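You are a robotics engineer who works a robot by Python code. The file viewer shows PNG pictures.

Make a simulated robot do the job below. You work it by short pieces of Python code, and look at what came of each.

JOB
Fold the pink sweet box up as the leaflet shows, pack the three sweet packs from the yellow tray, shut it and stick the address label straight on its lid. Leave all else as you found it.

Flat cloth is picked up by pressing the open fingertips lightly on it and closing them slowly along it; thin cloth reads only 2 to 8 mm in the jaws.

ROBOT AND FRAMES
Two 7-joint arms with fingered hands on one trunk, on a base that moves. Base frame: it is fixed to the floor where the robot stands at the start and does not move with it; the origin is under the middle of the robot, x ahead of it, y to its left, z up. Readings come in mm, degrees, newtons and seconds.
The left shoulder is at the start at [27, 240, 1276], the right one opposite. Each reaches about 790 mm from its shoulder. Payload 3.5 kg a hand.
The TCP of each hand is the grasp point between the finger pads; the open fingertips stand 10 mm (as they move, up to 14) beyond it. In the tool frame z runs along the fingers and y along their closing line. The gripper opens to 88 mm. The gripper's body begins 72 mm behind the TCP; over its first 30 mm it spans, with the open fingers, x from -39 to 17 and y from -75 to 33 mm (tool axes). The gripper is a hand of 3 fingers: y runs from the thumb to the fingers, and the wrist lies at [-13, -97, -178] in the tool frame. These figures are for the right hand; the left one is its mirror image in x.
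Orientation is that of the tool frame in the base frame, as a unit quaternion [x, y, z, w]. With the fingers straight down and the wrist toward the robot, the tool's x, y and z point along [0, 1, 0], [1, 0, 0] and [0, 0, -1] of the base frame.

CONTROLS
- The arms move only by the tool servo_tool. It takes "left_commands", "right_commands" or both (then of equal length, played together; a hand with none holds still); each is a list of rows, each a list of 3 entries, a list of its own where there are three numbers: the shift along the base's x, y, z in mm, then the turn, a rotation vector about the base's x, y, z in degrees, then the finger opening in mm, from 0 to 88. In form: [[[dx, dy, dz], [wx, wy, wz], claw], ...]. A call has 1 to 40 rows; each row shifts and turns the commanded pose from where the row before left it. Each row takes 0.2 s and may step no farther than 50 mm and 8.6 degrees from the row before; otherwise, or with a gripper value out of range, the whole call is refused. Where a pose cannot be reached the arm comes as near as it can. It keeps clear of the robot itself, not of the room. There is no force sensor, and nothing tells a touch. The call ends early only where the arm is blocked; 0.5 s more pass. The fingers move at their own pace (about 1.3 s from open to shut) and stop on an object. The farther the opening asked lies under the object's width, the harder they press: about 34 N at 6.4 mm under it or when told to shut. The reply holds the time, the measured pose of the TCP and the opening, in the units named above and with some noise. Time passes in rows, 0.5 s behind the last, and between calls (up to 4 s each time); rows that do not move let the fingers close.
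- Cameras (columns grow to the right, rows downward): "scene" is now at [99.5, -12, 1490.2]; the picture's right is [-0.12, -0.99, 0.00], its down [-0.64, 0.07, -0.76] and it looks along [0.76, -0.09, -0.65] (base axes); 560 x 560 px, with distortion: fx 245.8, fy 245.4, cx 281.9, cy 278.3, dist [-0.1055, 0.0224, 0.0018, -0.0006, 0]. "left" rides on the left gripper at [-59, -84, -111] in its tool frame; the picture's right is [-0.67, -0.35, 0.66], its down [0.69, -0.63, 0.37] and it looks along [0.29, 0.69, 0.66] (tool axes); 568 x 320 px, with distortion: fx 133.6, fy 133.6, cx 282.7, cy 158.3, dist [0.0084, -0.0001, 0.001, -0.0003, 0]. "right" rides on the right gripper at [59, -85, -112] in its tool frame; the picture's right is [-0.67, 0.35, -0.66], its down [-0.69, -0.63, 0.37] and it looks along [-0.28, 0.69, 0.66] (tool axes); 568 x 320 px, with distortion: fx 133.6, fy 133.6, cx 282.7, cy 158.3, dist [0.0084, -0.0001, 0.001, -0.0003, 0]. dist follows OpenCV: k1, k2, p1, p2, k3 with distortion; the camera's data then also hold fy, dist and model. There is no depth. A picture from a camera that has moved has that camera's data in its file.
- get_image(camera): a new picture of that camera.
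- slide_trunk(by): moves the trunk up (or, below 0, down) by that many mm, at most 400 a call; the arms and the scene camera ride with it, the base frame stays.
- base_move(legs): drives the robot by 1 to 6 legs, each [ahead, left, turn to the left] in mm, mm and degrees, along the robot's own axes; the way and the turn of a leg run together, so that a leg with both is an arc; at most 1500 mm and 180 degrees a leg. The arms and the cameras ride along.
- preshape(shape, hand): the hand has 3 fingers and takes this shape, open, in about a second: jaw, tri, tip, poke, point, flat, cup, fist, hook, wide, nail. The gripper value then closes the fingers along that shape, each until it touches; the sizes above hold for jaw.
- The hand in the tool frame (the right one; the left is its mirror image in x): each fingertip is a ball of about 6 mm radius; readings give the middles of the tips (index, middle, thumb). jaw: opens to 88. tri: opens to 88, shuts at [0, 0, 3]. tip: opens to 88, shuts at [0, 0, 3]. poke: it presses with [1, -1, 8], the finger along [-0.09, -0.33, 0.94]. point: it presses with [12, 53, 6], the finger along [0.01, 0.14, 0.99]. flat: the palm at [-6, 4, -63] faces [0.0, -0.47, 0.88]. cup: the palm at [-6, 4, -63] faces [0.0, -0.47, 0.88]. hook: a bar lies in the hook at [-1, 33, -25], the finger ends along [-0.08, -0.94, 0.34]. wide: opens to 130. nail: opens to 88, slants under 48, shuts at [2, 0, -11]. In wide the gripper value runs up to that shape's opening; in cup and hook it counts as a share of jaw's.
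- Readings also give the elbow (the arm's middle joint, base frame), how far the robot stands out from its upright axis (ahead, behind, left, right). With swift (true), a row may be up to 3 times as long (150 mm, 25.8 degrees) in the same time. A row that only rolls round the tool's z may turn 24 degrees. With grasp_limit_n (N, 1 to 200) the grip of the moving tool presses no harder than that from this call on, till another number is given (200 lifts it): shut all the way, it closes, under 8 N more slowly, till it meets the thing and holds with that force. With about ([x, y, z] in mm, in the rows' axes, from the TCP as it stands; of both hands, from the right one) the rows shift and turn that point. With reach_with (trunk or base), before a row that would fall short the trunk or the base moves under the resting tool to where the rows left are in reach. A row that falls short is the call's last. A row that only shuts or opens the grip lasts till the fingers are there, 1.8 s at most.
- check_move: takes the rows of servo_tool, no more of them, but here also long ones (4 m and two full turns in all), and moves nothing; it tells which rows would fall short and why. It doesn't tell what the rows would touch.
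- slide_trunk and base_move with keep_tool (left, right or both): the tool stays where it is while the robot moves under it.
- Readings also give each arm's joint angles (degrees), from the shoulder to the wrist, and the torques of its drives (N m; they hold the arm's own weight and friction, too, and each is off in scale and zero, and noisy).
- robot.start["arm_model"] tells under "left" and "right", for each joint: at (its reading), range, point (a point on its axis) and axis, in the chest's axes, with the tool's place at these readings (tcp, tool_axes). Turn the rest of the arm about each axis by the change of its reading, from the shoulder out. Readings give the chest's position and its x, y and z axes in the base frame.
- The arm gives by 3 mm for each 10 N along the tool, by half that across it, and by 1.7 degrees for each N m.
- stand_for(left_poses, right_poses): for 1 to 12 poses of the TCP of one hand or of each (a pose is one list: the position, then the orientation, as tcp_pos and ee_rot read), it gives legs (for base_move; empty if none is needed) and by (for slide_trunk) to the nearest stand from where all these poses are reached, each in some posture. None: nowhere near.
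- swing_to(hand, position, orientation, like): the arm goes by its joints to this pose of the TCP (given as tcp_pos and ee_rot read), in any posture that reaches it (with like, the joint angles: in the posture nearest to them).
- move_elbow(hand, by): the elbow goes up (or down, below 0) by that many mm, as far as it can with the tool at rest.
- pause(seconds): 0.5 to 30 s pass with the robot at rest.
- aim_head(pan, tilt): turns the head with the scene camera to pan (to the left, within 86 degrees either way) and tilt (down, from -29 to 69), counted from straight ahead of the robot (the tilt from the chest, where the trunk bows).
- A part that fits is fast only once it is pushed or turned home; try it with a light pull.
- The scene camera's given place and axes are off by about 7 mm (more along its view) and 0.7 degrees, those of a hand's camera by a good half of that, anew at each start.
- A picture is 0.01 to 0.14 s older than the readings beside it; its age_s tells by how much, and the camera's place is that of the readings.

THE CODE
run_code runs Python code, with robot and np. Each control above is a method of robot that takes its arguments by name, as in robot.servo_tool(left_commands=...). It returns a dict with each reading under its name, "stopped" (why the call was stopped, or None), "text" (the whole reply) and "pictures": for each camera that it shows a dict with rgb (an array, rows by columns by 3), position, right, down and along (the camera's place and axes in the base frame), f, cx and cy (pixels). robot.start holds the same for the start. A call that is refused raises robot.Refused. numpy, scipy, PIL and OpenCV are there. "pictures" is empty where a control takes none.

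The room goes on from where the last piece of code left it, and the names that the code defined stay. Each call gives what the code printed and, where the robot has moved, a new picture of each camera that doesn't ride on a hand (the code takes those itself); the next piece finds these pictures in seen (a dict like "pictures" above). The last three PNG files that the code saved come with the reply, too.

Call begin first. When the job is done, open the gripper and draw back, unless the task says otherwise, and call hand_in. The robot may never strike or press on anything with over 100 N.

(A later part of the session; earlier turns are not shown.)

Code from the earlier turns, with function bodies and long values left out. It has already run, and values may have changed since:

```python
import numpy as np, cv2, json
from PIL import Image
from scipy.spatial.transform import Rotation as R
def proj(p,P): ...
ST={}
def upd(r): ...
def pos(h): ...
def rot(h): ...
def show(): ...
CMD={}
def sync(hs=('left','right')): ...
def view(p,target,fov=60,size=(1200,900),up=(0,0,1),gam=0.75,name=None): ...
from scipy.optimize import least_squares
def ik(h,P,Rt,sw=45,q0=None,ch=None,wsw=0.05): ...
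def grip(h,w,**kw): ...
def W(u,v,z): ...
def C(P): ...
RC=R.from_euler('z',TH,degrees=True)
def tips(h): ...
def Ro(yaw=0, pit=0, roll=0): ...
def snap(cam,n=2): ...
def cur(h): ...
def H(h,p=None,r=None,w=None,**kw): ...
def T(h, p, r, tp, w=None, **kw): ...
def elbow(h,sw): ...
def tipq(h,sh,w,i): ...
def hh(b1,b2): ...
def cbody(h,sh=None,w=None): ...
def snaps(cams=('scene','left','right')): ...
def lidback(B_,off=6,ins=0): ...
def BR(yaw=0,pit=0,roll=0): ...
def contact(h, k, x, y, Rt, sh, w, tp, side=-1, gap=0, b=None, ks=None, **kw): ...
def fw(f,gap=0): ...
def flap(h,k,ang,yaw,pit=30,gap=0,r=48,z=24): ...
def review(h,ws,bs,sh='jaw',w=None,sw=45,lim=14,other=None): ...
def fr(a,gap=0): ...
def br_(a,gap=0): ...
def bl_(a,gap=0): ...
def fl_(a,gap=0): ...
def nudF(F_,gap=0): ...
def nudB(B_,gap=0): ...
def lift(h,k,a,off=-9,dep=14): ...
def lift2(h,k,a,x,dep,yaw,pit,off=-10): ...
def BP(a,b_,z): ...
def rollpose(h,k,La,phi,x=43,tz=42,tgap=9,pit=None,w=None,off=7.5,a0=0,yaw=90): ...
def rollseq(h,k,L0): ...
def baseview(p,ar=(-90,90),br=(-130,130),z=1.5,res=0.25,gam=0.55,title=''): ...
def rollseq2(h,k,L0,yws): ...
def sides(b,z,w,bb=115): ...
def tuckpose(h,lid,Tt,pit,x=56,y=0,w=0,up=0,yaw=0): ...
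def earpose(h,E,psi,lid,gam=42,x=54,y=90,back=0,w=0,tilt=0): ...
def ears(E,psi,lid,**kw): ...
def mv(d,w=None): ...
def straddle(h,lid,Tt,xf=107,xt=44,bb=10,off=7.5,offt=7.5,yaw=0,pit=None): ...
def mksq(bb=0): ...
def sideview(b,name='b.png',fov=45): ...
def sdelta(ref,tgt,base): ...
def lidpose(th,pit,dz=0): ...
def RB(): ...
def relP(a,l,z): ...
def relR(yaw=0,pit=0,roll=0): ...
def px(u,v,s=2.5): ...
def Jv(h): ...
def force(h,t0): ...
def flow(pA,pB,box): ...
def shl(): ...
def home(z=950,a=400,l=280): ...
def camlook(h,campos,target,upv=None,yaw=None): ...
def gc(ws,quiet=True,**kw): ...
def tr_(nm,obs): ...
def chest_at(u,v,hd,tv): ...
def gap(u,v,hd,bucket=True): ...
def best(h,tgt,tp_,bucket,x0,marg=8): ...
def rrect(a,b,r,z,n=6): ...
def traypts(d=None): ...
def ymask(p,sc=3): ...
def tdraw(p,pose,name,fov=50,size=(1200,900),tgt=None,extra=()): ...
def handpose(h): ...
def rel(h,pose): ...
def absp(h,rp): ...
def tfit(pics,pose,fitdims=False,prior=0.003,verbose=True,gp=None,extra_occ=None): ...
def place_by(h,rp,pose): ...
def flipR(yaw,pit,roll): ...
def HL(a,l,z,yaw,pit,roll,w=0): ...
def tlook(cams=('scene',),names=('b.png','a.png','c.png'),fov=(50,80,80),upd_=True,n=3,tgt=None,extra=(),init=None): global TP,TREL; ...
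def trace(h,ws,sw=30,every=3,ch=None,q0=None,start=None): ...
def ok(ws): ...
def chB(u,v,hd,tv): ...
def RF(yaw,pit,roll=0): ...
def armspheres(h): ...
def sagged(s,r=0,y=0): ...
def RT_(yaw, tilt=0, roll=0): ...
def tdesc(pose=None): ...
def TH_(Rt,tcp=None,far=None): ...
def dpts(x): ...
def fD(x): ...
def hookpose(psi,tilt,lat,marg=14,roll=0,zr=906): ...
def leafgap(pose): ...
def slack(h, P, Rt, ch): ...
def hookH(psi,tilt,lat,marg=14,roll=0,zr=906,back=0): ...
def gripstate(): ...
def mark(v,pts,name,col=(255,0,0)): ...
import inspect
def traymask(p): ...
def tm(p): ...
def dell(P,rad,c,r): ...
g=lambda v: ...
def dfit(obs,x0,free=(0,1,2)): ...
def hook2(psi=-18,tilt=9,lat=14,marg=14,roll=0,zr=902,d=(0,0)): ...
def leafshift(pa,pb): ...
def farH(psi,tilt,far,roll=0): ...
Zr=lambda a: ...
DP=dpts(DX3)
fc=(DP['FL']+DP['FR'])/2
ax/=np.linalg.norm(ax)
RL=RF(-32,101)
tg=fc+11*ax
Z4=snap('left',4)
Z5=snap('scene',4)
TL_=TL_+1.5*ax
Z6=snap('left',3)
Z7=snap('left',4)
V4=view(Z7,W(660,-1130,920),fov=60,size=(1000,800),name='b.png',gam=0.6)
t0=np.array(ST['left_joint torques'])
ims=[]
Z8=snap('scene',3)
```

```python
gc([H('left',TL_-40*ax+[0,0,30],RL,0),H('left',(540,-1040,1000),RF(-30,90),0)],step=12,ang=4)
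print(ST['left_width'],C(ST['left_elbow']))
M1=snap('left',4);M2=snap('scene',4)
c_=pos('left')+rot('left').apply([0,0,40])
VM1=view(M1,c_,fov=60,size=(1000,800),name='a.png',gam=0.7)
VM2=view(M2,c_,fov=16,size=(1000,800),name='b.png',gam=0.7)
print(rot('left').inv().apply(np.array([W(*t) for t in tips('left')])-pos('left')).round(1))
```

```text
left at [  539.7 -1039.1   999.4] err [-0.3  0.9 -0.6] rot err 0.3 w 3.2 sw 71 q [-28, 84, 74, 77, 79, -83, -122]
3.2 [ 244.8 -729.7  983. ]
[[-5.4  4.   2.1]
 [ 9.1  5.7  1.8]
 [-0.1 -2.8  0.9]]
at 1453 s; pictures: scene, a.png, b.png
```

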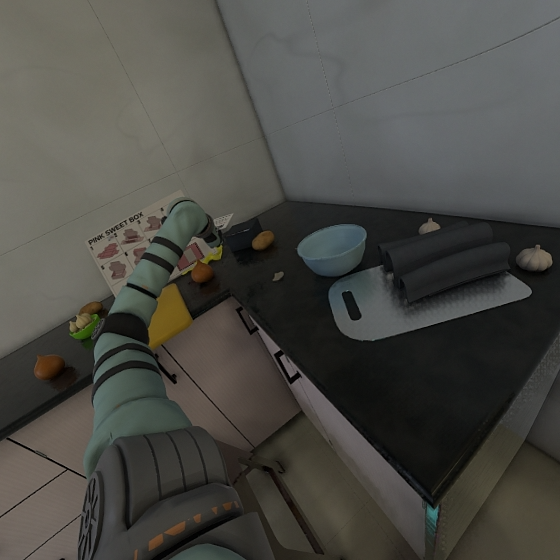

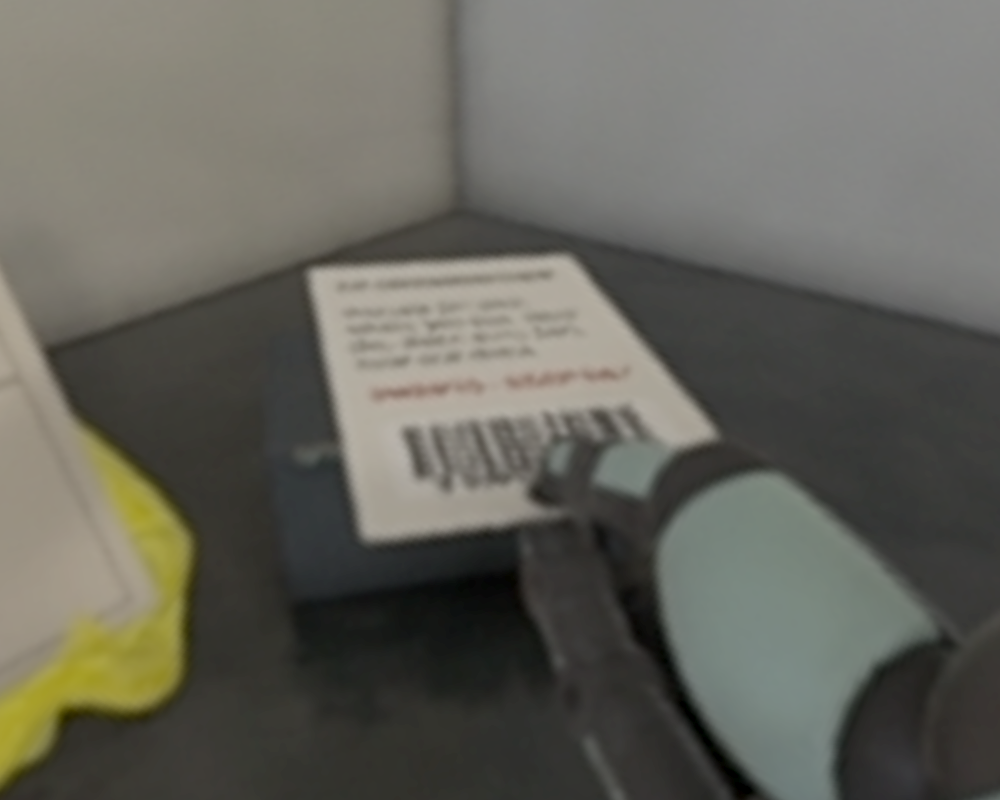

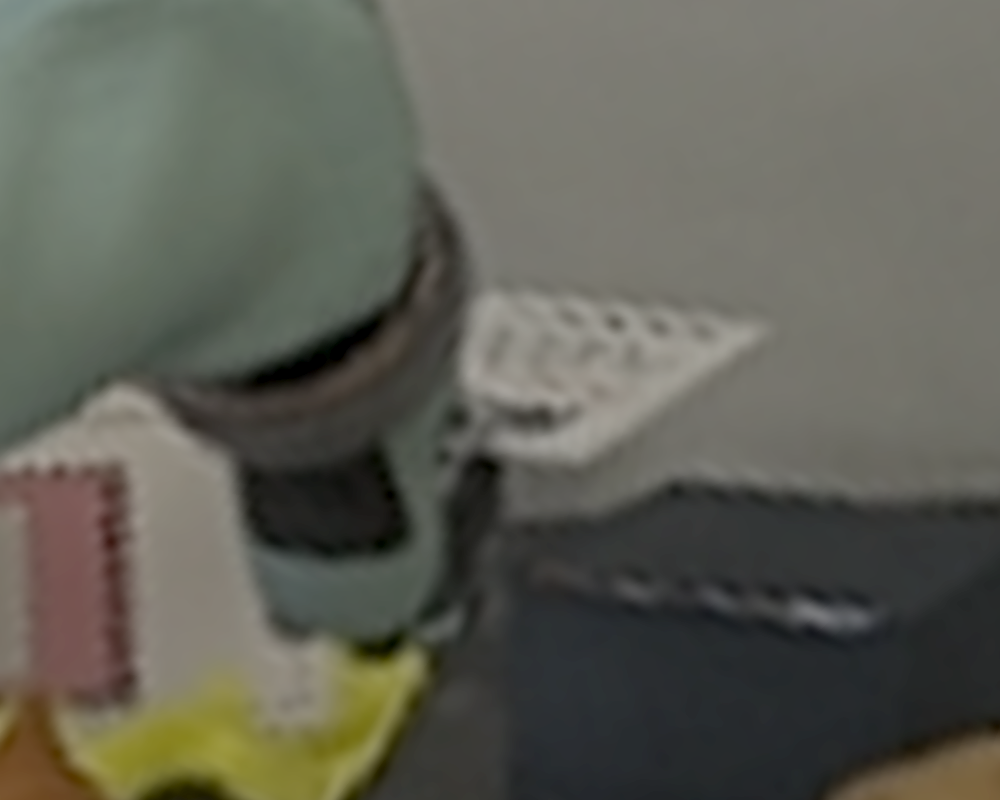

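```python
LL,LW=112.4,78.4
def lcorn(): return dict(FL=np.array([0,LW/2,0.]),FR=np.array([0,-LW/2,0.]),BL=np.array([LL,LW/2,0.]),BR=np.array([LL,-LW/2,0.]))
def Wv(P): return RC.apply(P)
def lfit(obs,init):
    R0,t0_=init;LC=lcorn()
    def f(x):
        Rr=R.from_rotvec(x[:3]/100)*R0;r=[]
        for v_,d_ in obs:
            for k,uv in d_.items():
                P_=Wv(Rr.apply(LC[k])+t0_+x[3:]);r+=list((proj(v_,P_[None])[0]-uv)*np.linalg.norm(P_-v_['position'])/v_['f']*v_.get('wt',1))
        return np.array(r)
    s=least_squares(f,np.zeros(6));print('res',s.fun.round(1).tolist());return R.from_rotvec(s.x[:3]/100)*R0,t0_+s.x[3:]
def ldesc(L):
    print('label yaw,tilt(far down +),roll',L[0].as_euler('ZYX',degrees=True).round(1),{k:(L[0].apply(v)+L[1]).round(1).tolist() for k,v in lcorn().items()})
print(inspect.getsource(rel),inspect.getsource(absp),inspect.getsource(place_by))
VM2['wt']=0.4
LP=lfit([(VM1,dict(BL=(305,268),BR=(573,253),FL=(362,542))),(VM2,dict(BR=(772,327),FR=(588,458),BL=(482,292)))],(R.from_euler('ZYX',[-38,-5,0],degrees=True),C(pos('left'))+[-8,6,0]))
ldesc(LP);LREL=rel('left',LP);print('tips in label',LP[0].inv().apply(tips('left')-LP[1]).round(1))
```

```text
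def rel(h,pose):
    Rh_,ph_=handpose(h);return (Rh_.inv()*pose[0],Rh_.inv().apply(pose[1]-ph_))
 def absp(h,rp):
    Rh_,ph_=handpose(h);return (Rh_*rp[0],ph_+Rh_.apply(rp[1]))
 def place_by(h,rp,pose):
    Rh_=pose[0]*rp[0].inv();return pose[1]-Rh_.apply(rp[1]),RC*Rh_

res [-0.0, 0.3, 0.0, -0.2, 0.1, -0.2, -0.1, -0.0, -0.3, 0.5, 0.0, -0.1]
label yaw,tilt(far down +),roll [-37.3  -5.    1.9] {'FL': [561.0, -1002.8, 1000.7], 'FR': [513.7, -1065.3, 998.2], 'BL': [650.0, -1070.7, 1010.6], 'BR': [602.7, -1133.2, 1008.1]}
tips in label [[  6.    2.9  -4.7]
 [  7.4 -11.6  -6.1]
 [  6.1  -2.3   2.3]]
at 1453 s; pictures: none, as the robot has not moved
```

```python
def ledges(p,L,srch=3.0,ret=False):
    # subpixel edge points of the white label near the model's edges
    g=p['rgb'].astype(np.float32);wh=g.min(2)*0.6+g[...,1]*0.4
    LC=lcorn();out=[]
    for a,b in (('FL','BL'),('BL','BR'),('BR','FR'),('FR','FL')):
        for t in np.linspace(0.06,0.94,18):
            X=LC[a]*(1-t)+LC[b]*t;X2=X+(LC[b]-LC[a])*0.01;Xi=X+(np.array([LL/2,0,0])-X)*0.05
            uv,u2,ui=proj(p,np.array([Wv(L[0].apply(x)+L[1]) for x in (X,X2,Xi)]))
            tn=(u2-uv)/np.linalg.norm(u2-uv);n=np.array([-tn[1],tn[0]]);n*=np.sign(n@(uv-ui))
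            s=np.arange(-srch,srch+.01,0.125);pts=(uv+s[:,None]*n).astype(np.float32)
            pr=np.mean([cv2.remap(wh,(pts[:,0]+k*tn[0]).astype(np.float32)[None],(pts[:,1]+k*tn[1]).astype(np.float32)[None],cv2.INTER_CUBIC)[0] for k in(-.7,0,.7)],0)
            d=-np.gradient(cv2.GaussianBlur(pr[None],(0,0),3)[0]);i=np.argmax(d)
            if 4<i<len(s)-5 and d[i]>0.8: out.append((a+b,X,uv+s[i]*n,n,d[i]))
    return out
def handmask(p,h,pts,marg=2):
    P,rad,nm=cbody(h,w=2);o=C(p['position']);res=[]
    for X in pts:
        d=X-o;L_=np.linalg.norm(d);d=d/L_;t=(P-o)@d;dist=np.linalg.norm(P-o-t[:,None]*d,axis=1)
        res.append(bool(((dist<rad+marg)&(t<L_+8)&(t>rad+5)).any()))
    return np.array(res)
def lrefine(ps,L,iters=3,prior=0.05,verbose=True):
    for it in range(iters):
        E=[]
        for p in ps:
            e=ledges(p,L,3.0 if it==0 else 2.0)
            if not e: continue
            m=handmask(p,'left',[L[0].apply(x[1])+L[1] for x in e])
            E+=[(p,)+x for x,mm in zip(e,m) if not mm]
        c=np.array([LL/2,0,0]);R0,t0_=L
        def mk(x):
            Rr=R.from_rotvec(x[:3]/50)*R0;return Rr,t0_+R0.apply(c)-Rr.apply(c)+x[3:]
        def f(x):
            Rr,tt=mk(x);r=[]
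            for p in ps:
                e=[q for q in E if q[0] is p]
                if e:
                    uv=proj(p,Wv(Rr.apply(np.array([q[2] for q in e]))+tt));r+=list(((uv-np.array([q[3] for q in e]))*np.array([q[4] for q in e])).sum(1))
            return np.r_[r,prior*x]
        s=least_squares(f,np.zeros(6),loss='soft_l1',f_scale=0.3);L=mk(s.x)
    if verbose: print('n',[sum(q[0] is p for q in E) for p in ps],'med res px %.2f'%np.median(np.abs(s.fun[:-6])))
    return L
def ldraw(p,L,name,fov=60,size=(1000,800),extra=(),tgt=None):
    v=view(p,Wv(L[0].apply([LL/2,0,0])+L[1]) if tgt is None else tgt,fov=fov,size=size,gam=0.7);im=v['rgb'].copy();LC=lcorn()
    for Q,col in [(L[0].apply(np.array([LC[k] for k in('FL','BL','BR','FR')]))+L[1],(0,255,0))]+list(extra):
        cv2.polylines(im,[(proj(v,Wv(np.array(Q,float)))*16).round().astype(np.int32)],True,col,1,cv2.LINE_AA,4)
    if name: Image.fromarray(im).save(name)
    return im
L1=lrefine([M1],LP,prior=0.3);ldesc(L1);print(L1[0].inv().apply(tips('left')-L1[1]).round(1))
upd(robot.pause(seconds=12));print(ST['left_width'])
M3=snap('left',4);L2=lrefine([M3],L1,prior=0.3);ldesc(L2);print(L2[0].inv().apply(tips('left')-L2[1]).round(1))
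ldraw(M3,L2,'a.png')
```

```text
n [59] med res px 0.10
label yaw,tilt(far down +),roll [-37.3  -5.8   2.6] {'FL': [562.3, -1004.2, 998.9], 'FR': [515.1, -1066.7, 995.3], 'BL': [651.3, -1072.1, 1010.1], 'BR': [604.1, -1134.6, 1006.6]}
[[  4.2   3.2  -2.3]
 [  5.5 -11.3  -3.5]
 [  4.4  -1.9   4.8]]
1.5
n [59] med res px 0.04
label yaw,tilt(far down +),roll [-37.7  -4.5  -3.5] {'FL': [563.1, -1005.2, 995.3], 'FR': [515.0, -1066.9, 1000.1], 'BL': [651.8, -1073.8, 1004.0], 'BR': [603.6, -1135.4, 1008.8]}
[[  3.8   2.9  -2.4]
 [  5.5 -10.8  -4.2]
 [  3.6  -1.6   4.6]]
at 1465 s; pictures: scene, a.png
```

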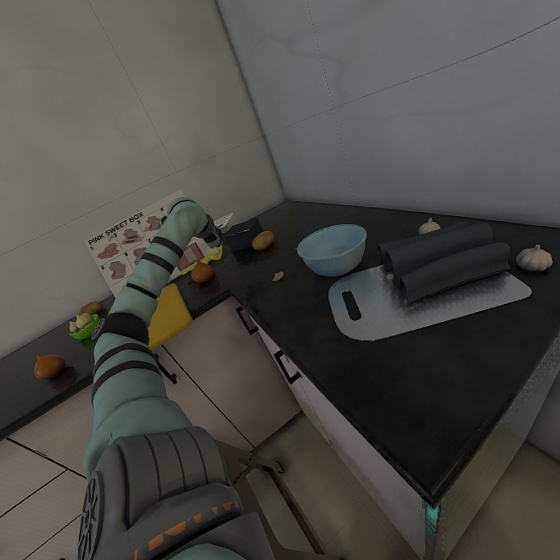

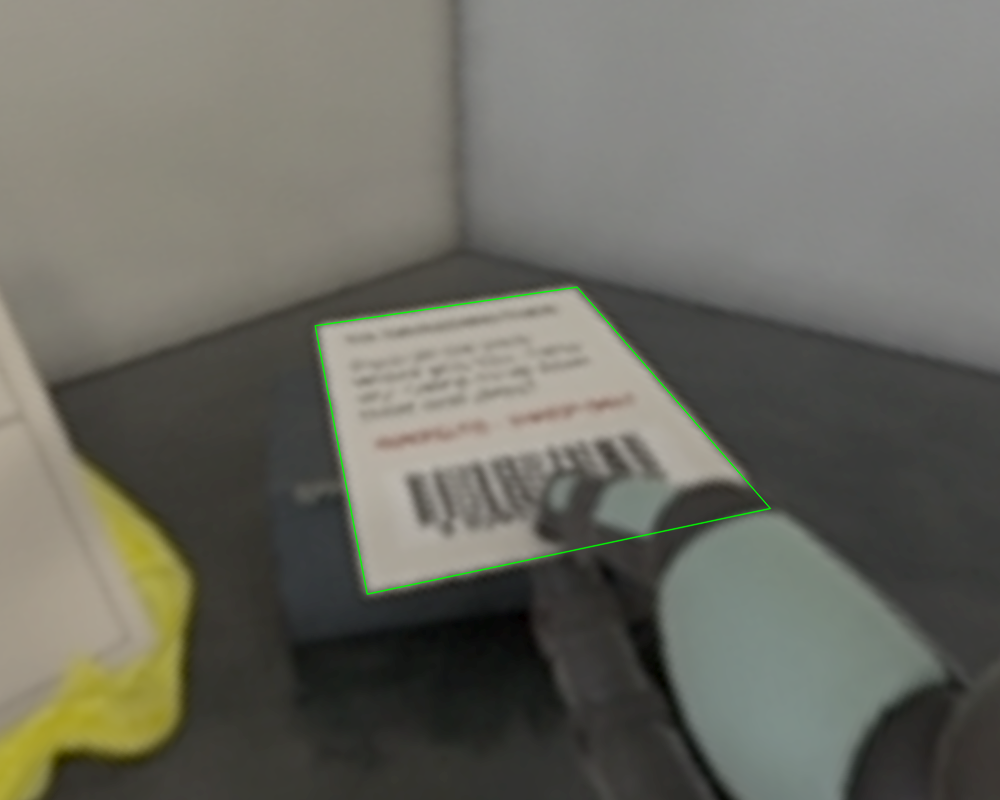

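```python
for i in range(2):
    upd(robot.pause(seconds=6))
    M3=snap('left',4);L2=lrefine([M3],L2,prior=0.3);print(ST['left_width'],L2[0].as_euler('ZYX',degrees=True).round(1),L2[0].inv().apply(tips('left')-L2[1]).round(1).tolist())
LREL=rel('left',L2)
show()
```

```text
n [59] med res px 0.12
0.9 [-36.5  -4.7  -0.8] [[3.9, 2.6, -2.6], [5.0, -10.3, -3.8], [4.6, -0.8, 5.9]]
n [60] med res px 0.09
1.1 [-37.   -4.3   1.6] [[4.0, 2.0, -2.6], [5.1, -10.8, -3.3], [4.7, -1.0, 5.9]]
left [  380.2 -1107.6   999.4] y [0.0, 0.0, -1.0] z [0.78, -0.63, -0.0] w 1.1 jaw q [-28.4, 84.5, 73.6, 76.9, 79.3, -82.8, -122.1] elb [134.2, -757.9, 983.0]
right [-577.6 -945.   857.8] y [0.82, 0.1, 0.57] z [0.56, 0.06, -0.82] w 18.8 jaw q [39.1, 70.7, -7.5, 129.2, 158.3, -74.9, -36.3] elb [-925.2, -758.8, 863.6]
t 1477.3 base [-390.5, -599.2, -98.8] chest [-401.8, -682.5, 975.0]
at 1477 s; pictures: scene
```

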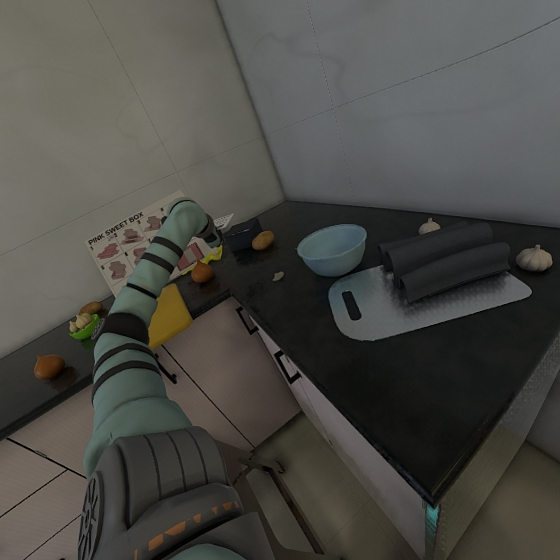

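```python
wsL=[H('left',(330,-1060,1070),RF(-62,90),0),H('left',(150,-1130,1070),RF(-100,90),0),H('left',(20,-1150,1060),RF(-125,90),0)]
print(ok(wsL))
wsR=[H('right',(-430,-1030,1030)),H('right',(-300,-1120,1080),RF(-45,80),30),H('right',(-110,-1150,1060),RF(-40,90),30),H('right',(-35,-1180,1060),RF(-40,90),30)]
print(ok(wsR))
print([ (round(e,1),round(s),q.round().tolist()) for e,s,q in ik('right',W(-35,-1180,1060),RF(-40,90))])
```

```text
OK
right hand would fall short: row 2 (row 2: joint 5 at its end (1 is at the shoulder); short by 152.0 mm and 138.0 degrees; another
[(np.float64(143.5), 0, [92.0, -20.0, 1.0, 76.0, 53.0, -85.0, 169.0]), (np.float64(0.0), 45, [111.0, -5.0, -27.0, 82.0, 71.0, -114.0, -112.0]), (np.float64(0.0), 67, [119.0, 6.0, -42.0, 82.0, -161.0, 100.0, 11.0]), (np.float64(0.0), 30, [107.0, -14.0, -18.0, 81.0, 161.0, 121.0, -19.0]), (np.float64(0.0), 67, [119.0, 6.0, -42.0, 82.0, -161.0, 100.0, 11.0])]
at 1477 s; pictures: scene
```

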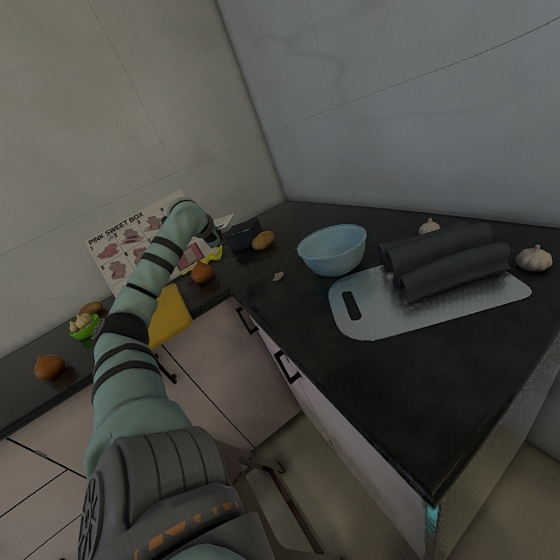

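```python
wsR=[H('right',(-430,-1030,1050)),H('right',(-330,-1090,1110),Ro(-25,75),30),H('right',(-200,-1100,1110),Ro(-35,88),30)]
wsL=[H('left',(330,-1060,1090),RF(-62,90),0),H('left',(150,-1130,1100),RF(-100,88),0),H('left',(30,-1130,1100),RF(-118,86),0)]
print(ok(wsR+[H('right',(-20,-1180,1100),Ro(-35,90),30)]),ok(wsL))
gc(wsR,step=30,ang=6)
gc(wsL,step=20,ang=4)
upd(robot.aim_head(pan=35,tilt=10));sync();CMD['left'][2]=0
print(C(ST['left_elbow']),C(ST['right_elbow']),ST['left_width'])
ps=[snap(c,3) for c in('left','scene','right')]
L2=lrefine(ps,absp('left',LREL),prior=0.2);ldesc(L2);print(L2[0].inv().apply(tips('left')-L2[1]).round(1).tolist())
ldraw(ps[0],L2,'a.png');ldraw(ps[1],L2,'b.png',fov=60);ldraw(ps[2],L2,'c.png',fov=60)
```

```text
OK OK
right at [ -198.6 -1097.2  1109.5] err [ 1.4  2.8 -0.5] rot err 0.3 w 28.5 sw 25 q [68, 5, -25, 134, 16, -50, 42]
left at [   29.5 -1131.1  1100.5] err [-0.5 -1.1  0.5] rot err 0.2 w 1.5 sw 69 q [-20, 99, 89, 117, 140, -92, -140]
[ 236.6 -789.5 1037.1] [ -486.5 -1013.    764.9] 1.0
n [59, 59, 22] med res px 0.26
label yaw,tilt(far down +),roll [-124.3   -2.2    0.5] {'FL': [65.0, -1150.7, 1099.8], 'FR': [0.2, -1106.6, 1099.1], 'BL': [1.8, -1243.6, 1104.1], 'BR': [-63.0, -1199.5, 1103.4]}
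[[5.0, 2.3, -3.1], [5.4, -11.8, -3.8], [4.7, -1.5, 4.3]]
at 1490 s; pictures: scene, a.png, b.png, c.png
```

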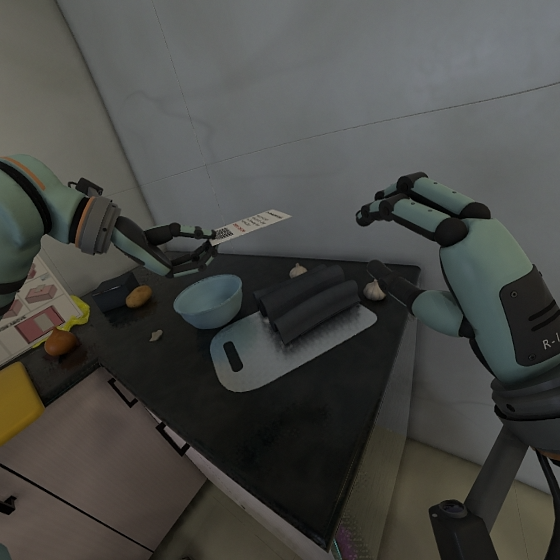

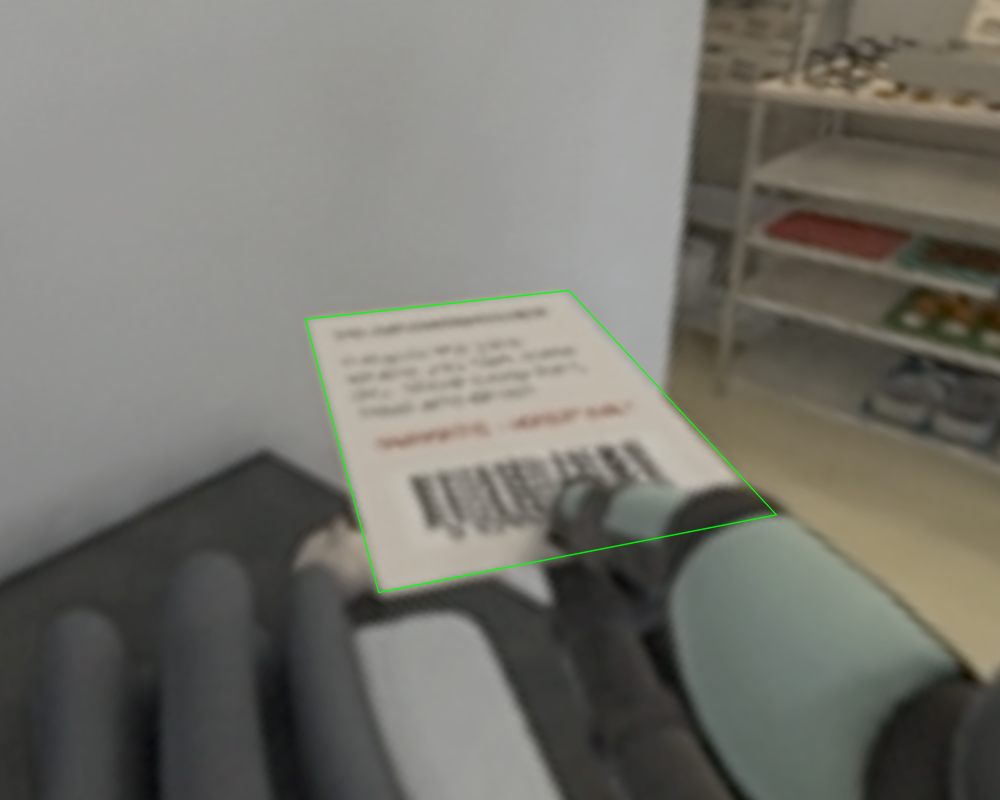

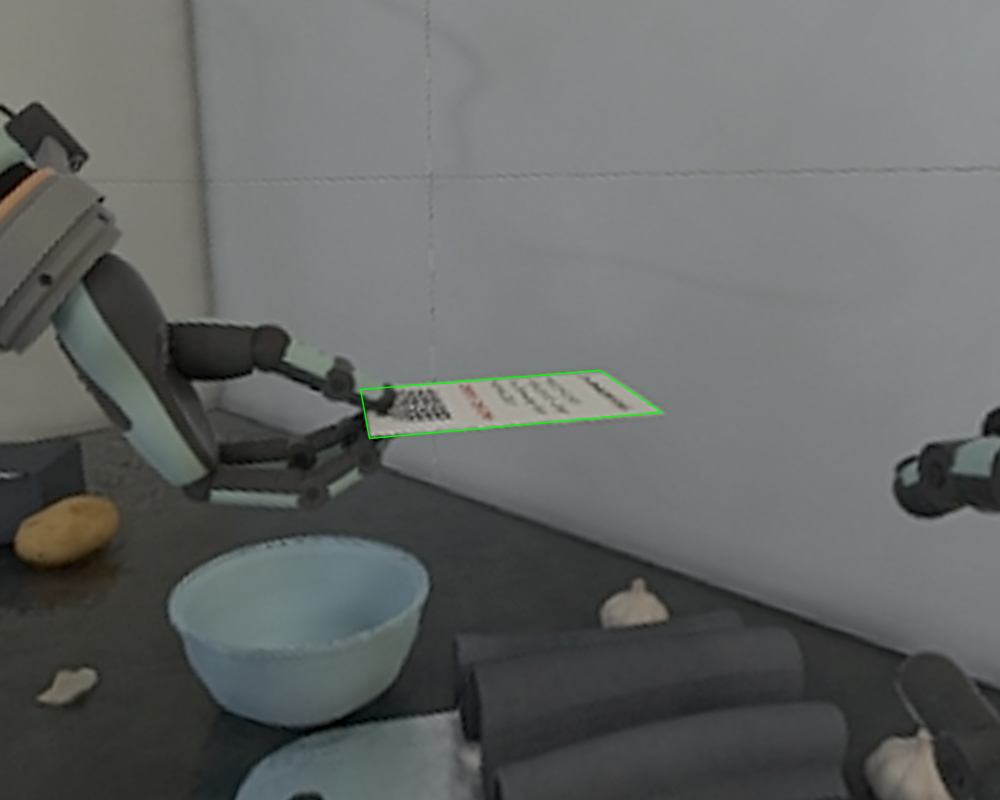

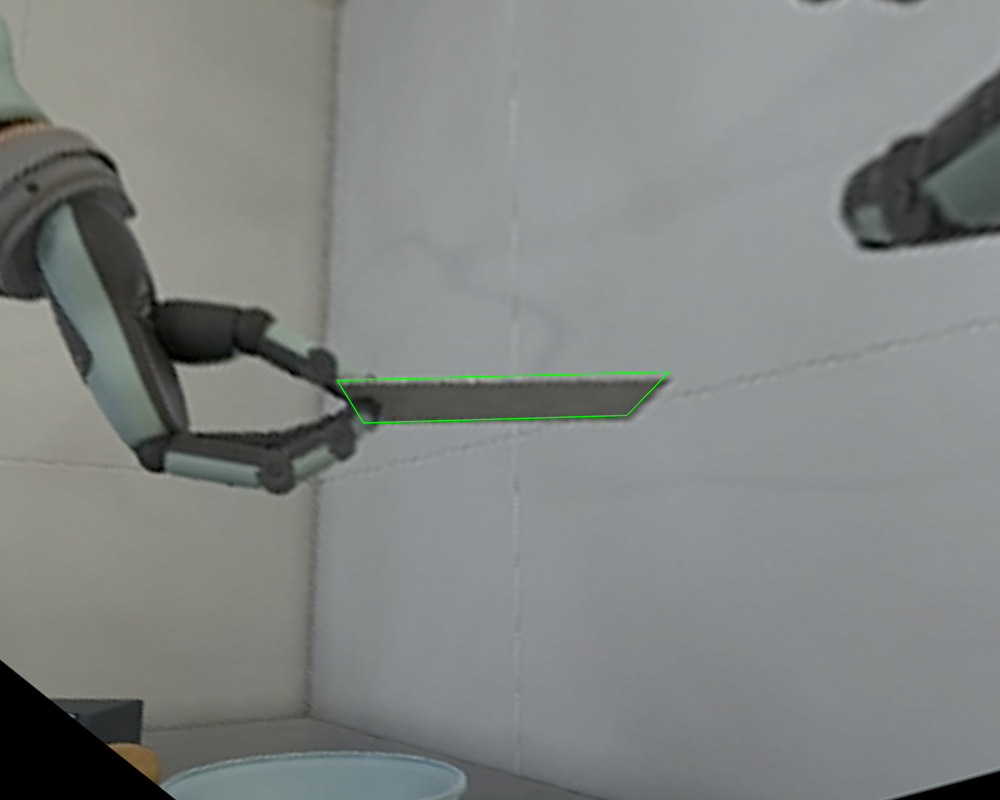

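```python
LREL=rel('left',L2)
elbow('right',55);print(C(ST['right_elbow']))
Rr=RC*L2[0]*R.from_euler('z',90,degrees=True)*(RC.inv()*Ro(0,95))
pt=lambda x,y,z=0:L2[0].apply([x,y,z])+L2[1]
tp_=[0,0,3]
gc([T('right',pt(62,-90),Rr,tp_,30),T('right',pt(62,-55),Rr,tp_,30)],step=20)
print(C(ST['right_elbow']),L2[0].inv().apply(tips('right')-L2[1]).round(1).tolist())
gc([T('right',pt(62,-22),Rr,tp_,30)],step=8)
print(C(ST['right_elbow']),L2[0].inv().apply(tips('right')-L2[1]).round(1).tolist())
ps=[snap(c,3) for c in('left','scene','right')]
ldraw(ps[0],L2,'a.png');ldraw(ps[1],L2,'b.png',fov=45);ldraw(ps[2],L2,'c.png',fov=70)
```

```text
right swivel now 55 [-0.2  0.1  0. ]
[ -579.1 -1066.3   855.7]
right at [  -49.9 -1148.8  1100.7] err [ 0.3 -1.5 -0.3] rot err 0.3 w 28.5 sw 43 q [85, 2, -42, 98, -49, -31, 98]
[ -439.3 -1046.1   833. ] [[57.6, -55.3, 21.1], [72.0, -56.1, 21.3], [63.4, -51.4, -21.3]]
right at [  -23.  -1166.5  1100.9] err [-0.1 -0.7 -0.4] rot err 0.4 w 28.5 sw 44 q [89, -1, -42, 88, -59, -29, 109]
[ -421.7 -1045.3   851.6] [[57.1, -23.1, 21.0], [71.5, -24.0, 21.3], [63.0, -19.2, -21.4]]
at 1495 s; pictures: scene, a.png, b.png, c.png
```

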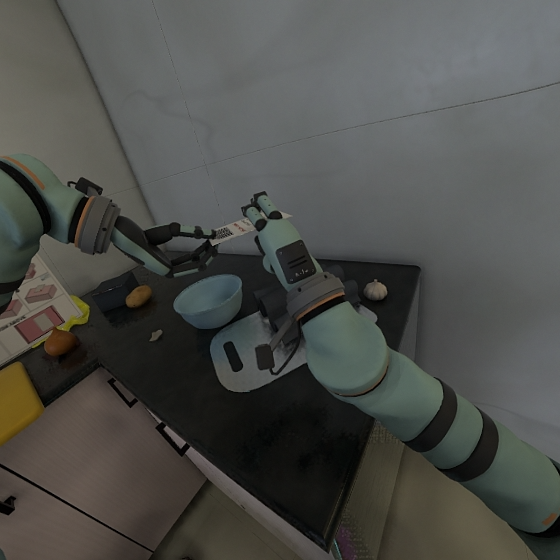

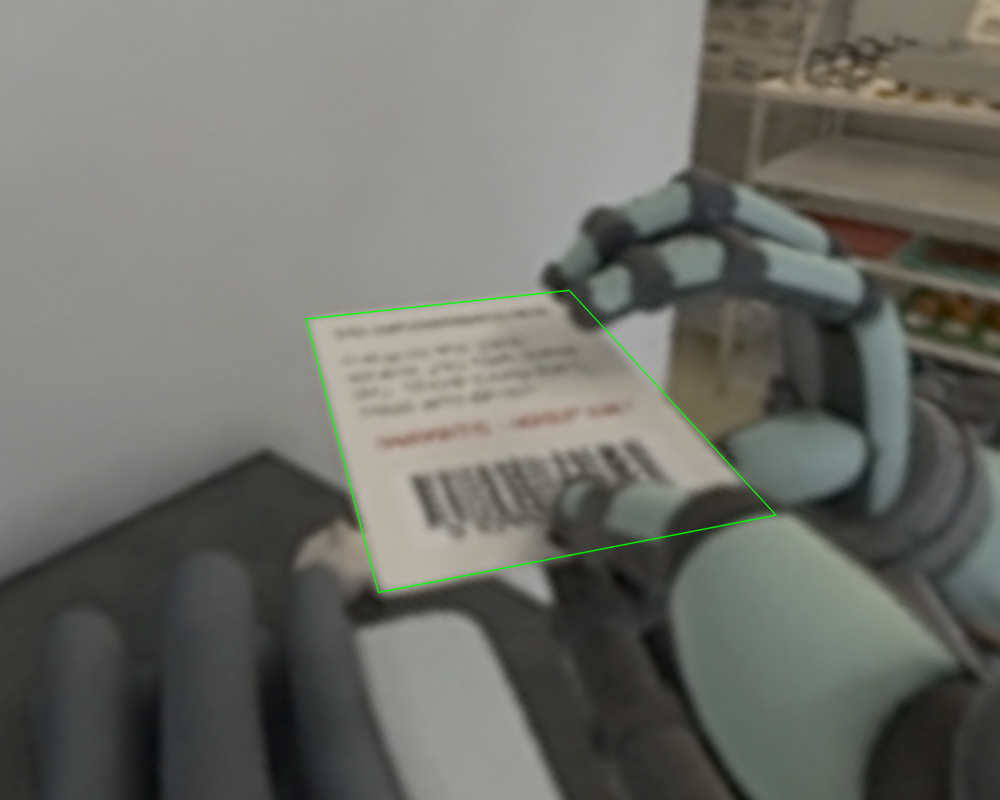

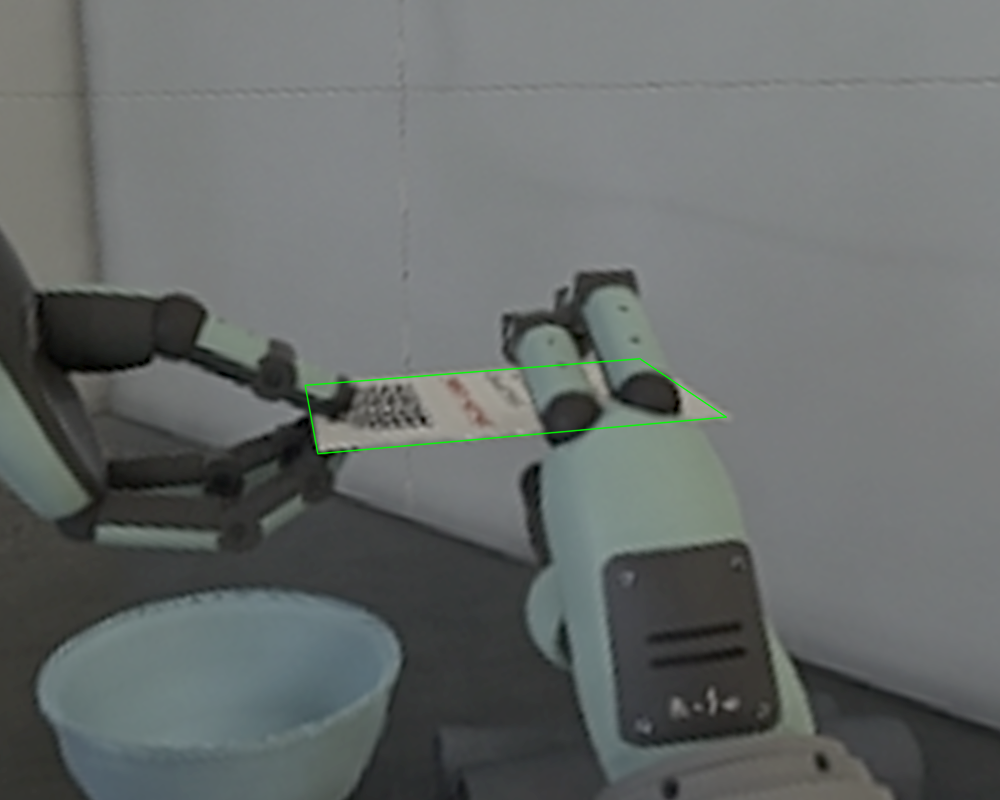

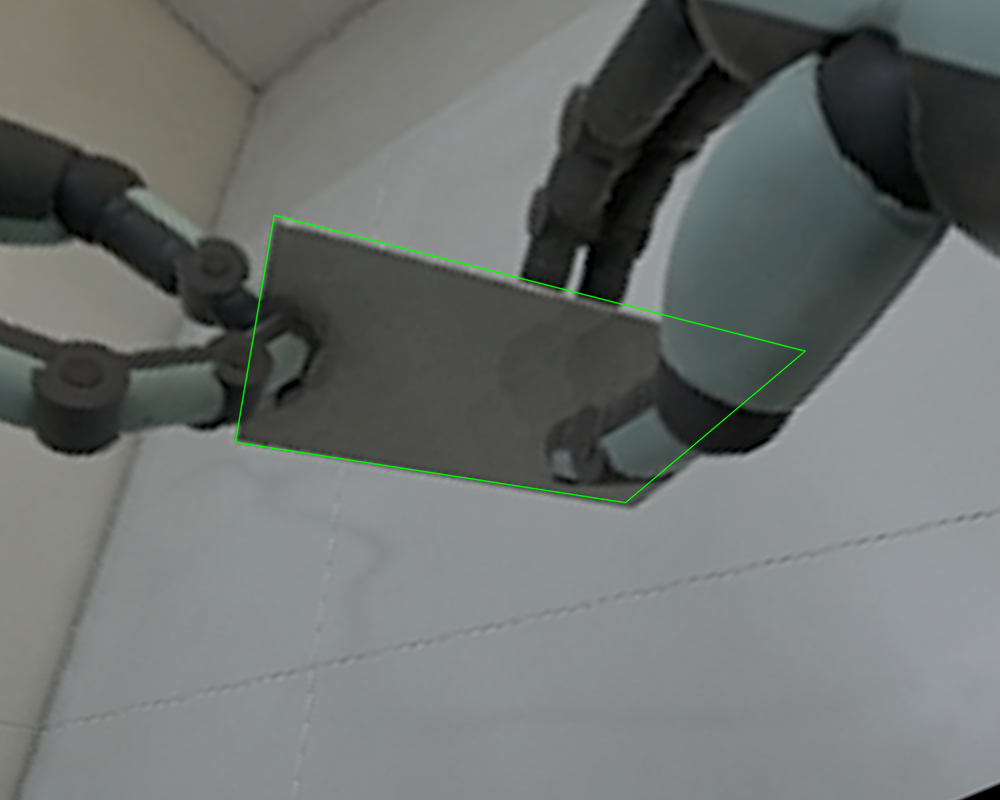

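```python
grip('right',16,grasp_limit_n=12);grip('right',10);print(ST['right_width'],L2[0].inv().apply(tips('right')-L2[1]).round(1).tolist())
grip('right',0);print(ST['right_width'],ST['left_width'])
ps=[snap(c,3) for c in('left','scene','right')]
L3=lrefine(ps[:1],L2,prior=0.3);ldesc(L3)
print('R',L3[0].inv().apply(tips('right')-L3[1]).round(1).tolist(),'L',L3[0].inv().apply(tips('left')-L3[1]).round(1).tolist())
ldraw(ps[0],L3,'a.png');ldraw(ps[2],L3,'c.png',fov=70)
```

```text
11.1 [[58.3, -22.6, 9.4], [71.6, -22.4, 10.5], [62.2, -22.3, -10.8]]
0.0 2.2
n [54] med res px 0.10
label yaw,tilt(far down +),roll [-124.5   -1.6    1.7] {'FL': [64.7, -1151.0, 1099.5], 'FR': [0.0, -1106.7, 1097.3], 'BL': [1.1, -1243.6, 1102.6], 'BR': [-63.5, -1199.3, 1100.3]}
R [[58.8, -19.7, 5.5], [71.9, -20.0, 5.1], [63.6, -20.6, -4.9]] L [[4.8, 2.1, -1.4], [5.8, -10.8, -1.8], [4.1, -1.2, 6.9]]
at 1498 s; pictures: scene, a.png, c.png
```

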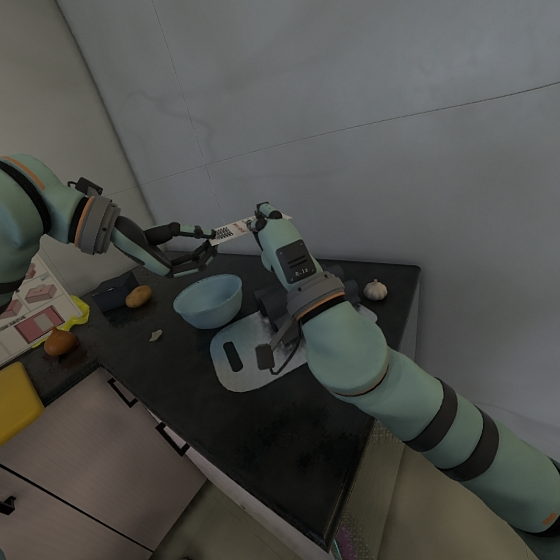

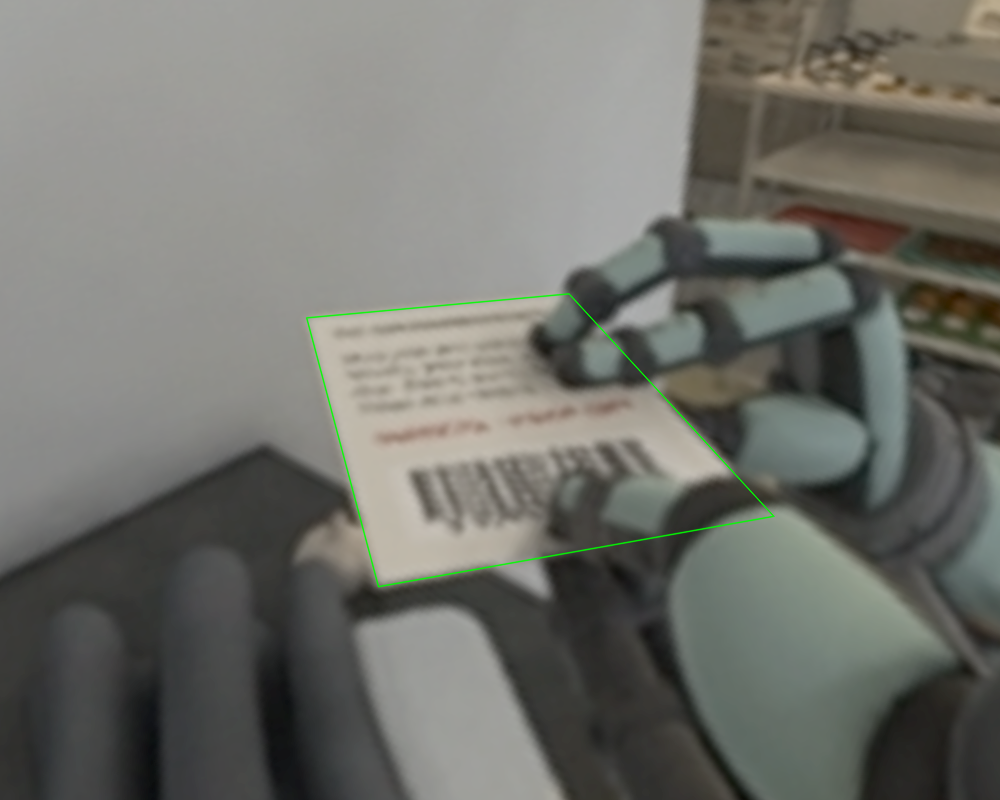

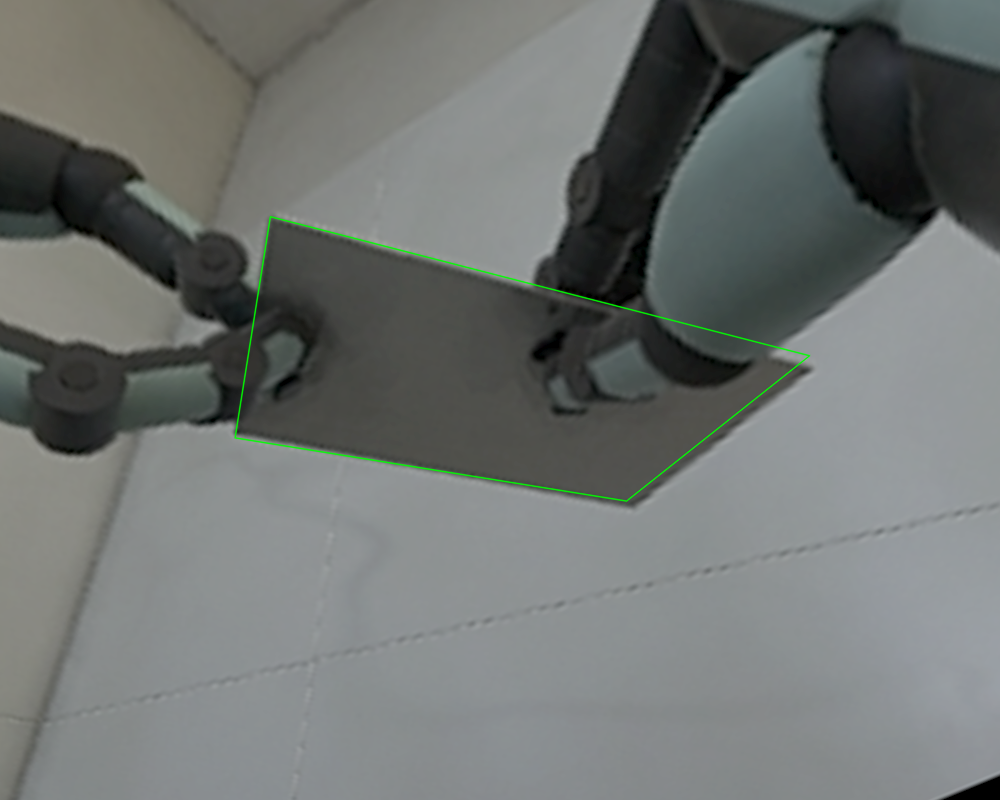

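```python
grip('left',18)
p_=snap('left',3);L3=lrefine([p_],L3,prior=0.3);ldesc(L3)
print('R',L3[0].inv().apply(tips('right')-L3[1]).round(1).tolist(),'L',L3[0].inv().apply(tips('left')-L3[1]).round(1).tolist())
Rl=RC*L3[0]*(RC.inv()*RF(0,85))
pt=lambda x,y,z=0:L3[0].apply([x,y,z])+L3[1]
gc([T('left',pt(11,1.5,-0.5),Rl,[0,0,2],18)],step=4,ang=2)
print('L',L3[0].inv().apply(tips('left')-L3[1]).round(1).tolist())
ps=[snap(c,3) for c in('left','right')]
ldraw(ps[0],L3,'a.png');ldraw(ps[1],L3,'c.png',fov=70)
```

```text
n [52] med res px 0.10
label yaw,tilt(far down +),roll [-125.    -1.3    4.3] {'FL': [65.9, -1148.5, 1099.4], 'FR': [1.8, -1103.8, 1093.6], 'BL': [1.5, -1240.6, 1101.9], 'BR': [-62.6, -1195.8, 1096.1]}
R [[60.9, -20.3, 5.1], [74.3, -19.5, 6.7], [66.1, -20.4, -2.1]] L [[7.5, 2.9, -11.1], [9.5, -10.8, -9.8], [10.8, -0.9, 19.1]]
left at [   30.4 -1133.5  1098.1] err [0.4 0.9 1.6] rot err 0.2 w 16.3 sw 70 q [-23, 98, 90, 115, 142, -89, -152]
L [[9.9, 6.3, -14.2], [10.2, -7.6, -14.0], [12.3, -0.1, 15.7]]
at 1501 s; pictures: scene, a.png, c.png
```

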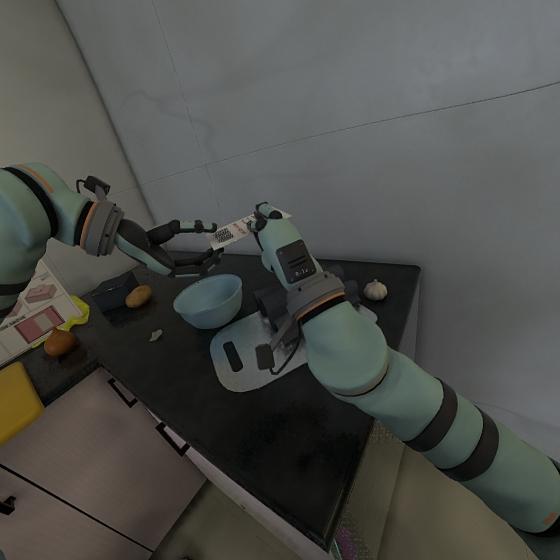

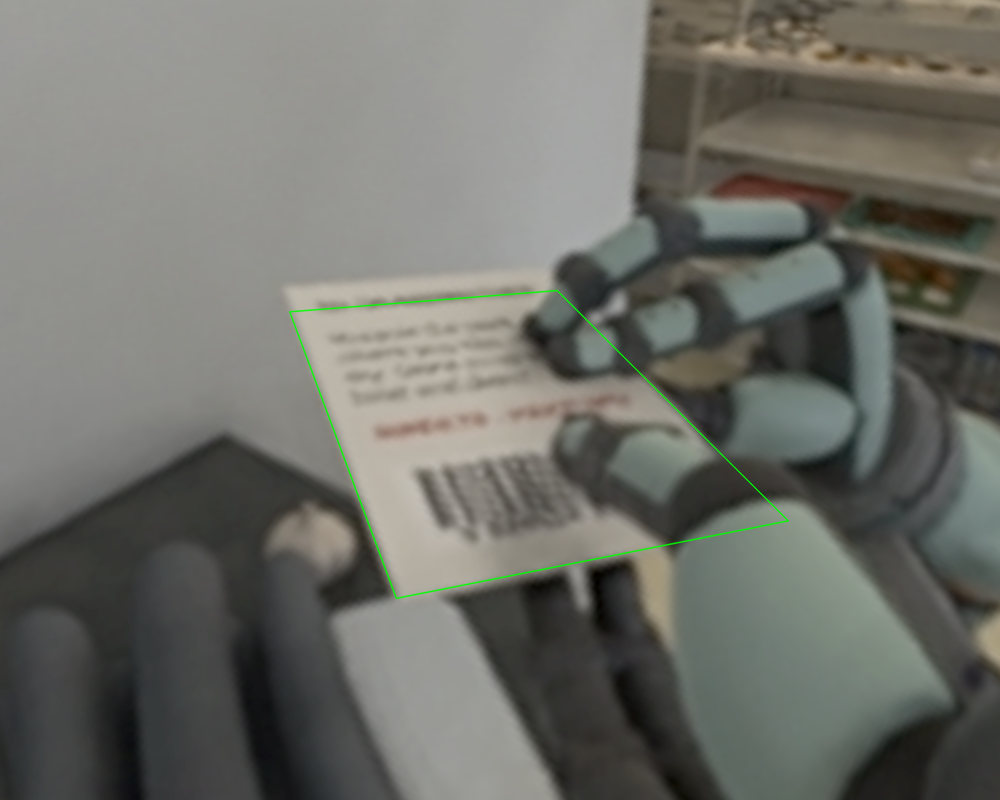

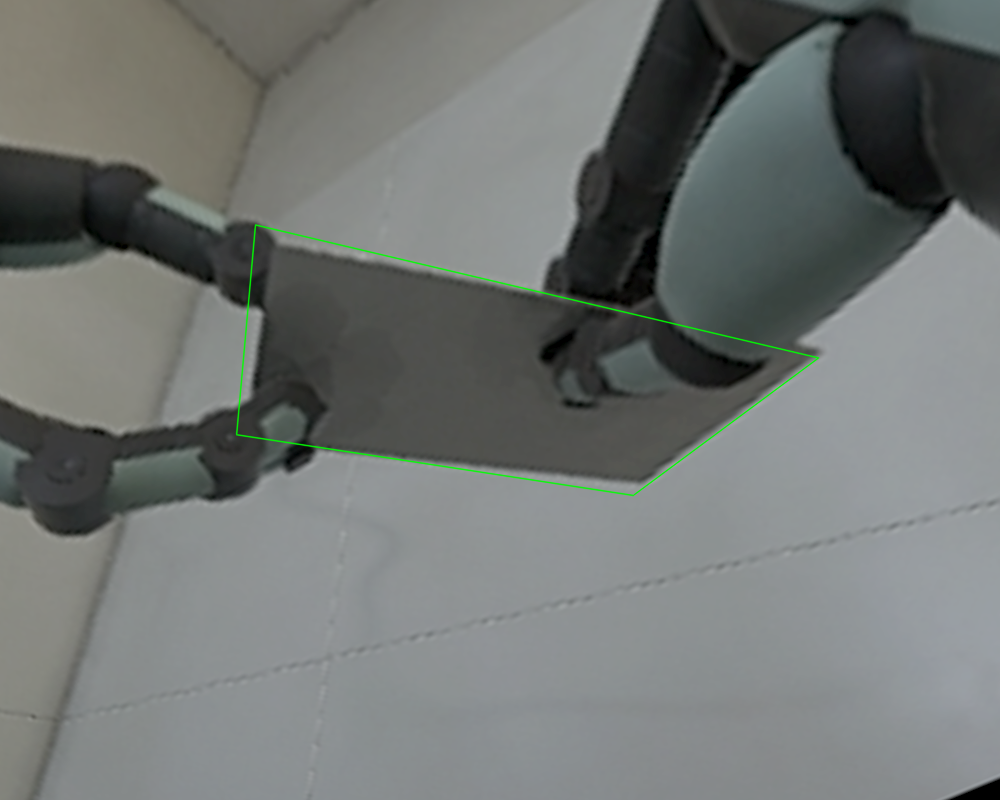

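```python
def lrefine2(ps,L,prior=0.2):
    for sr in (6,4,3,2):
        E=[]
        for p in ps:
            q=p
            if p['cam']=='right' and p['position'][2]<L[1][2]: q=dict(p,rgb=255-p['rgb'])
            e=ledges(q,L,sr)
            if not e: continue
            X=[L[0].apply(x[1])+L[1] for x in e]
            m=handmask(p,'left',X)|handmask(p,'right',X)
            E+=[(p,)+x for x,mm in zip(e,m) if not mm]
        c=np.array([LL/2,0,0]);R0,t0_=L
        def mk(x):
            Rr=R.from_rotvec(x[:3]/50)*R0;return Rr,t0_+R0.apply(c)-Rr.apply(c)+x[3:]
        def f(x):
            Rr,tt=mk(x);r=[]
            for p in ps:
                e=[q for q in E if q[0] is p]
                if e:
                    uv=proj(p,Wv(Rr.apply(np.array([q[2] for q in e]))+tt));r+=list(((uv-np.array([q[3] for q in e]))*np.array([q[4] for q in e])).sum(1))
            return np.r_[r,prior*x]
        s=least_squares(f,np.zeros(6),loss='soft_l1',f_scale=0.4);L=mk(s.x)
    print('n',[sum(q[0] is p for q in E) for p in ps],'med res px %.2f'%np.median(np.abs(s.fun[:-6])))
    return L
ps=[snap(c,3) for c in('left','right','scene')]
L4=lrefine2(ps,L3,0.1);ldesc(L4)
tl_=lambda h,L:L[0].inv().apply(tips(h)-L[1]).round(1).tolist()
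print('R',tl_('right',L4),'L',tl_('left',L4))
ldraw(ps[0],L4,'a.png');ldraw(ps[1],L4,'c.png',fov=70)
```

```text
n [49, 47, 17] med res px 0.31
label yaw,tilt(far down +),roll [-124.8   -4.8    5.1] {'FL': [63.9, -1151.1, 1097.5], 'FR': [-0.6, -1107.0, 1090.6], 'BL': [-0.0, -1243.1, 1107.0], 'BR': [-64.5, -1199.0, 1100.0]}
R [[57.5, -20.0, 5.3], [71.7, -20.8, 6.7], [62.3, -20.7, -3.1]] L [[5.6, 6.4, -12.2], [5.8, -7.5, -11.7], [9.8, 0.5, 17.6]]
at 1501 s; pictures: a.png, c.png
```

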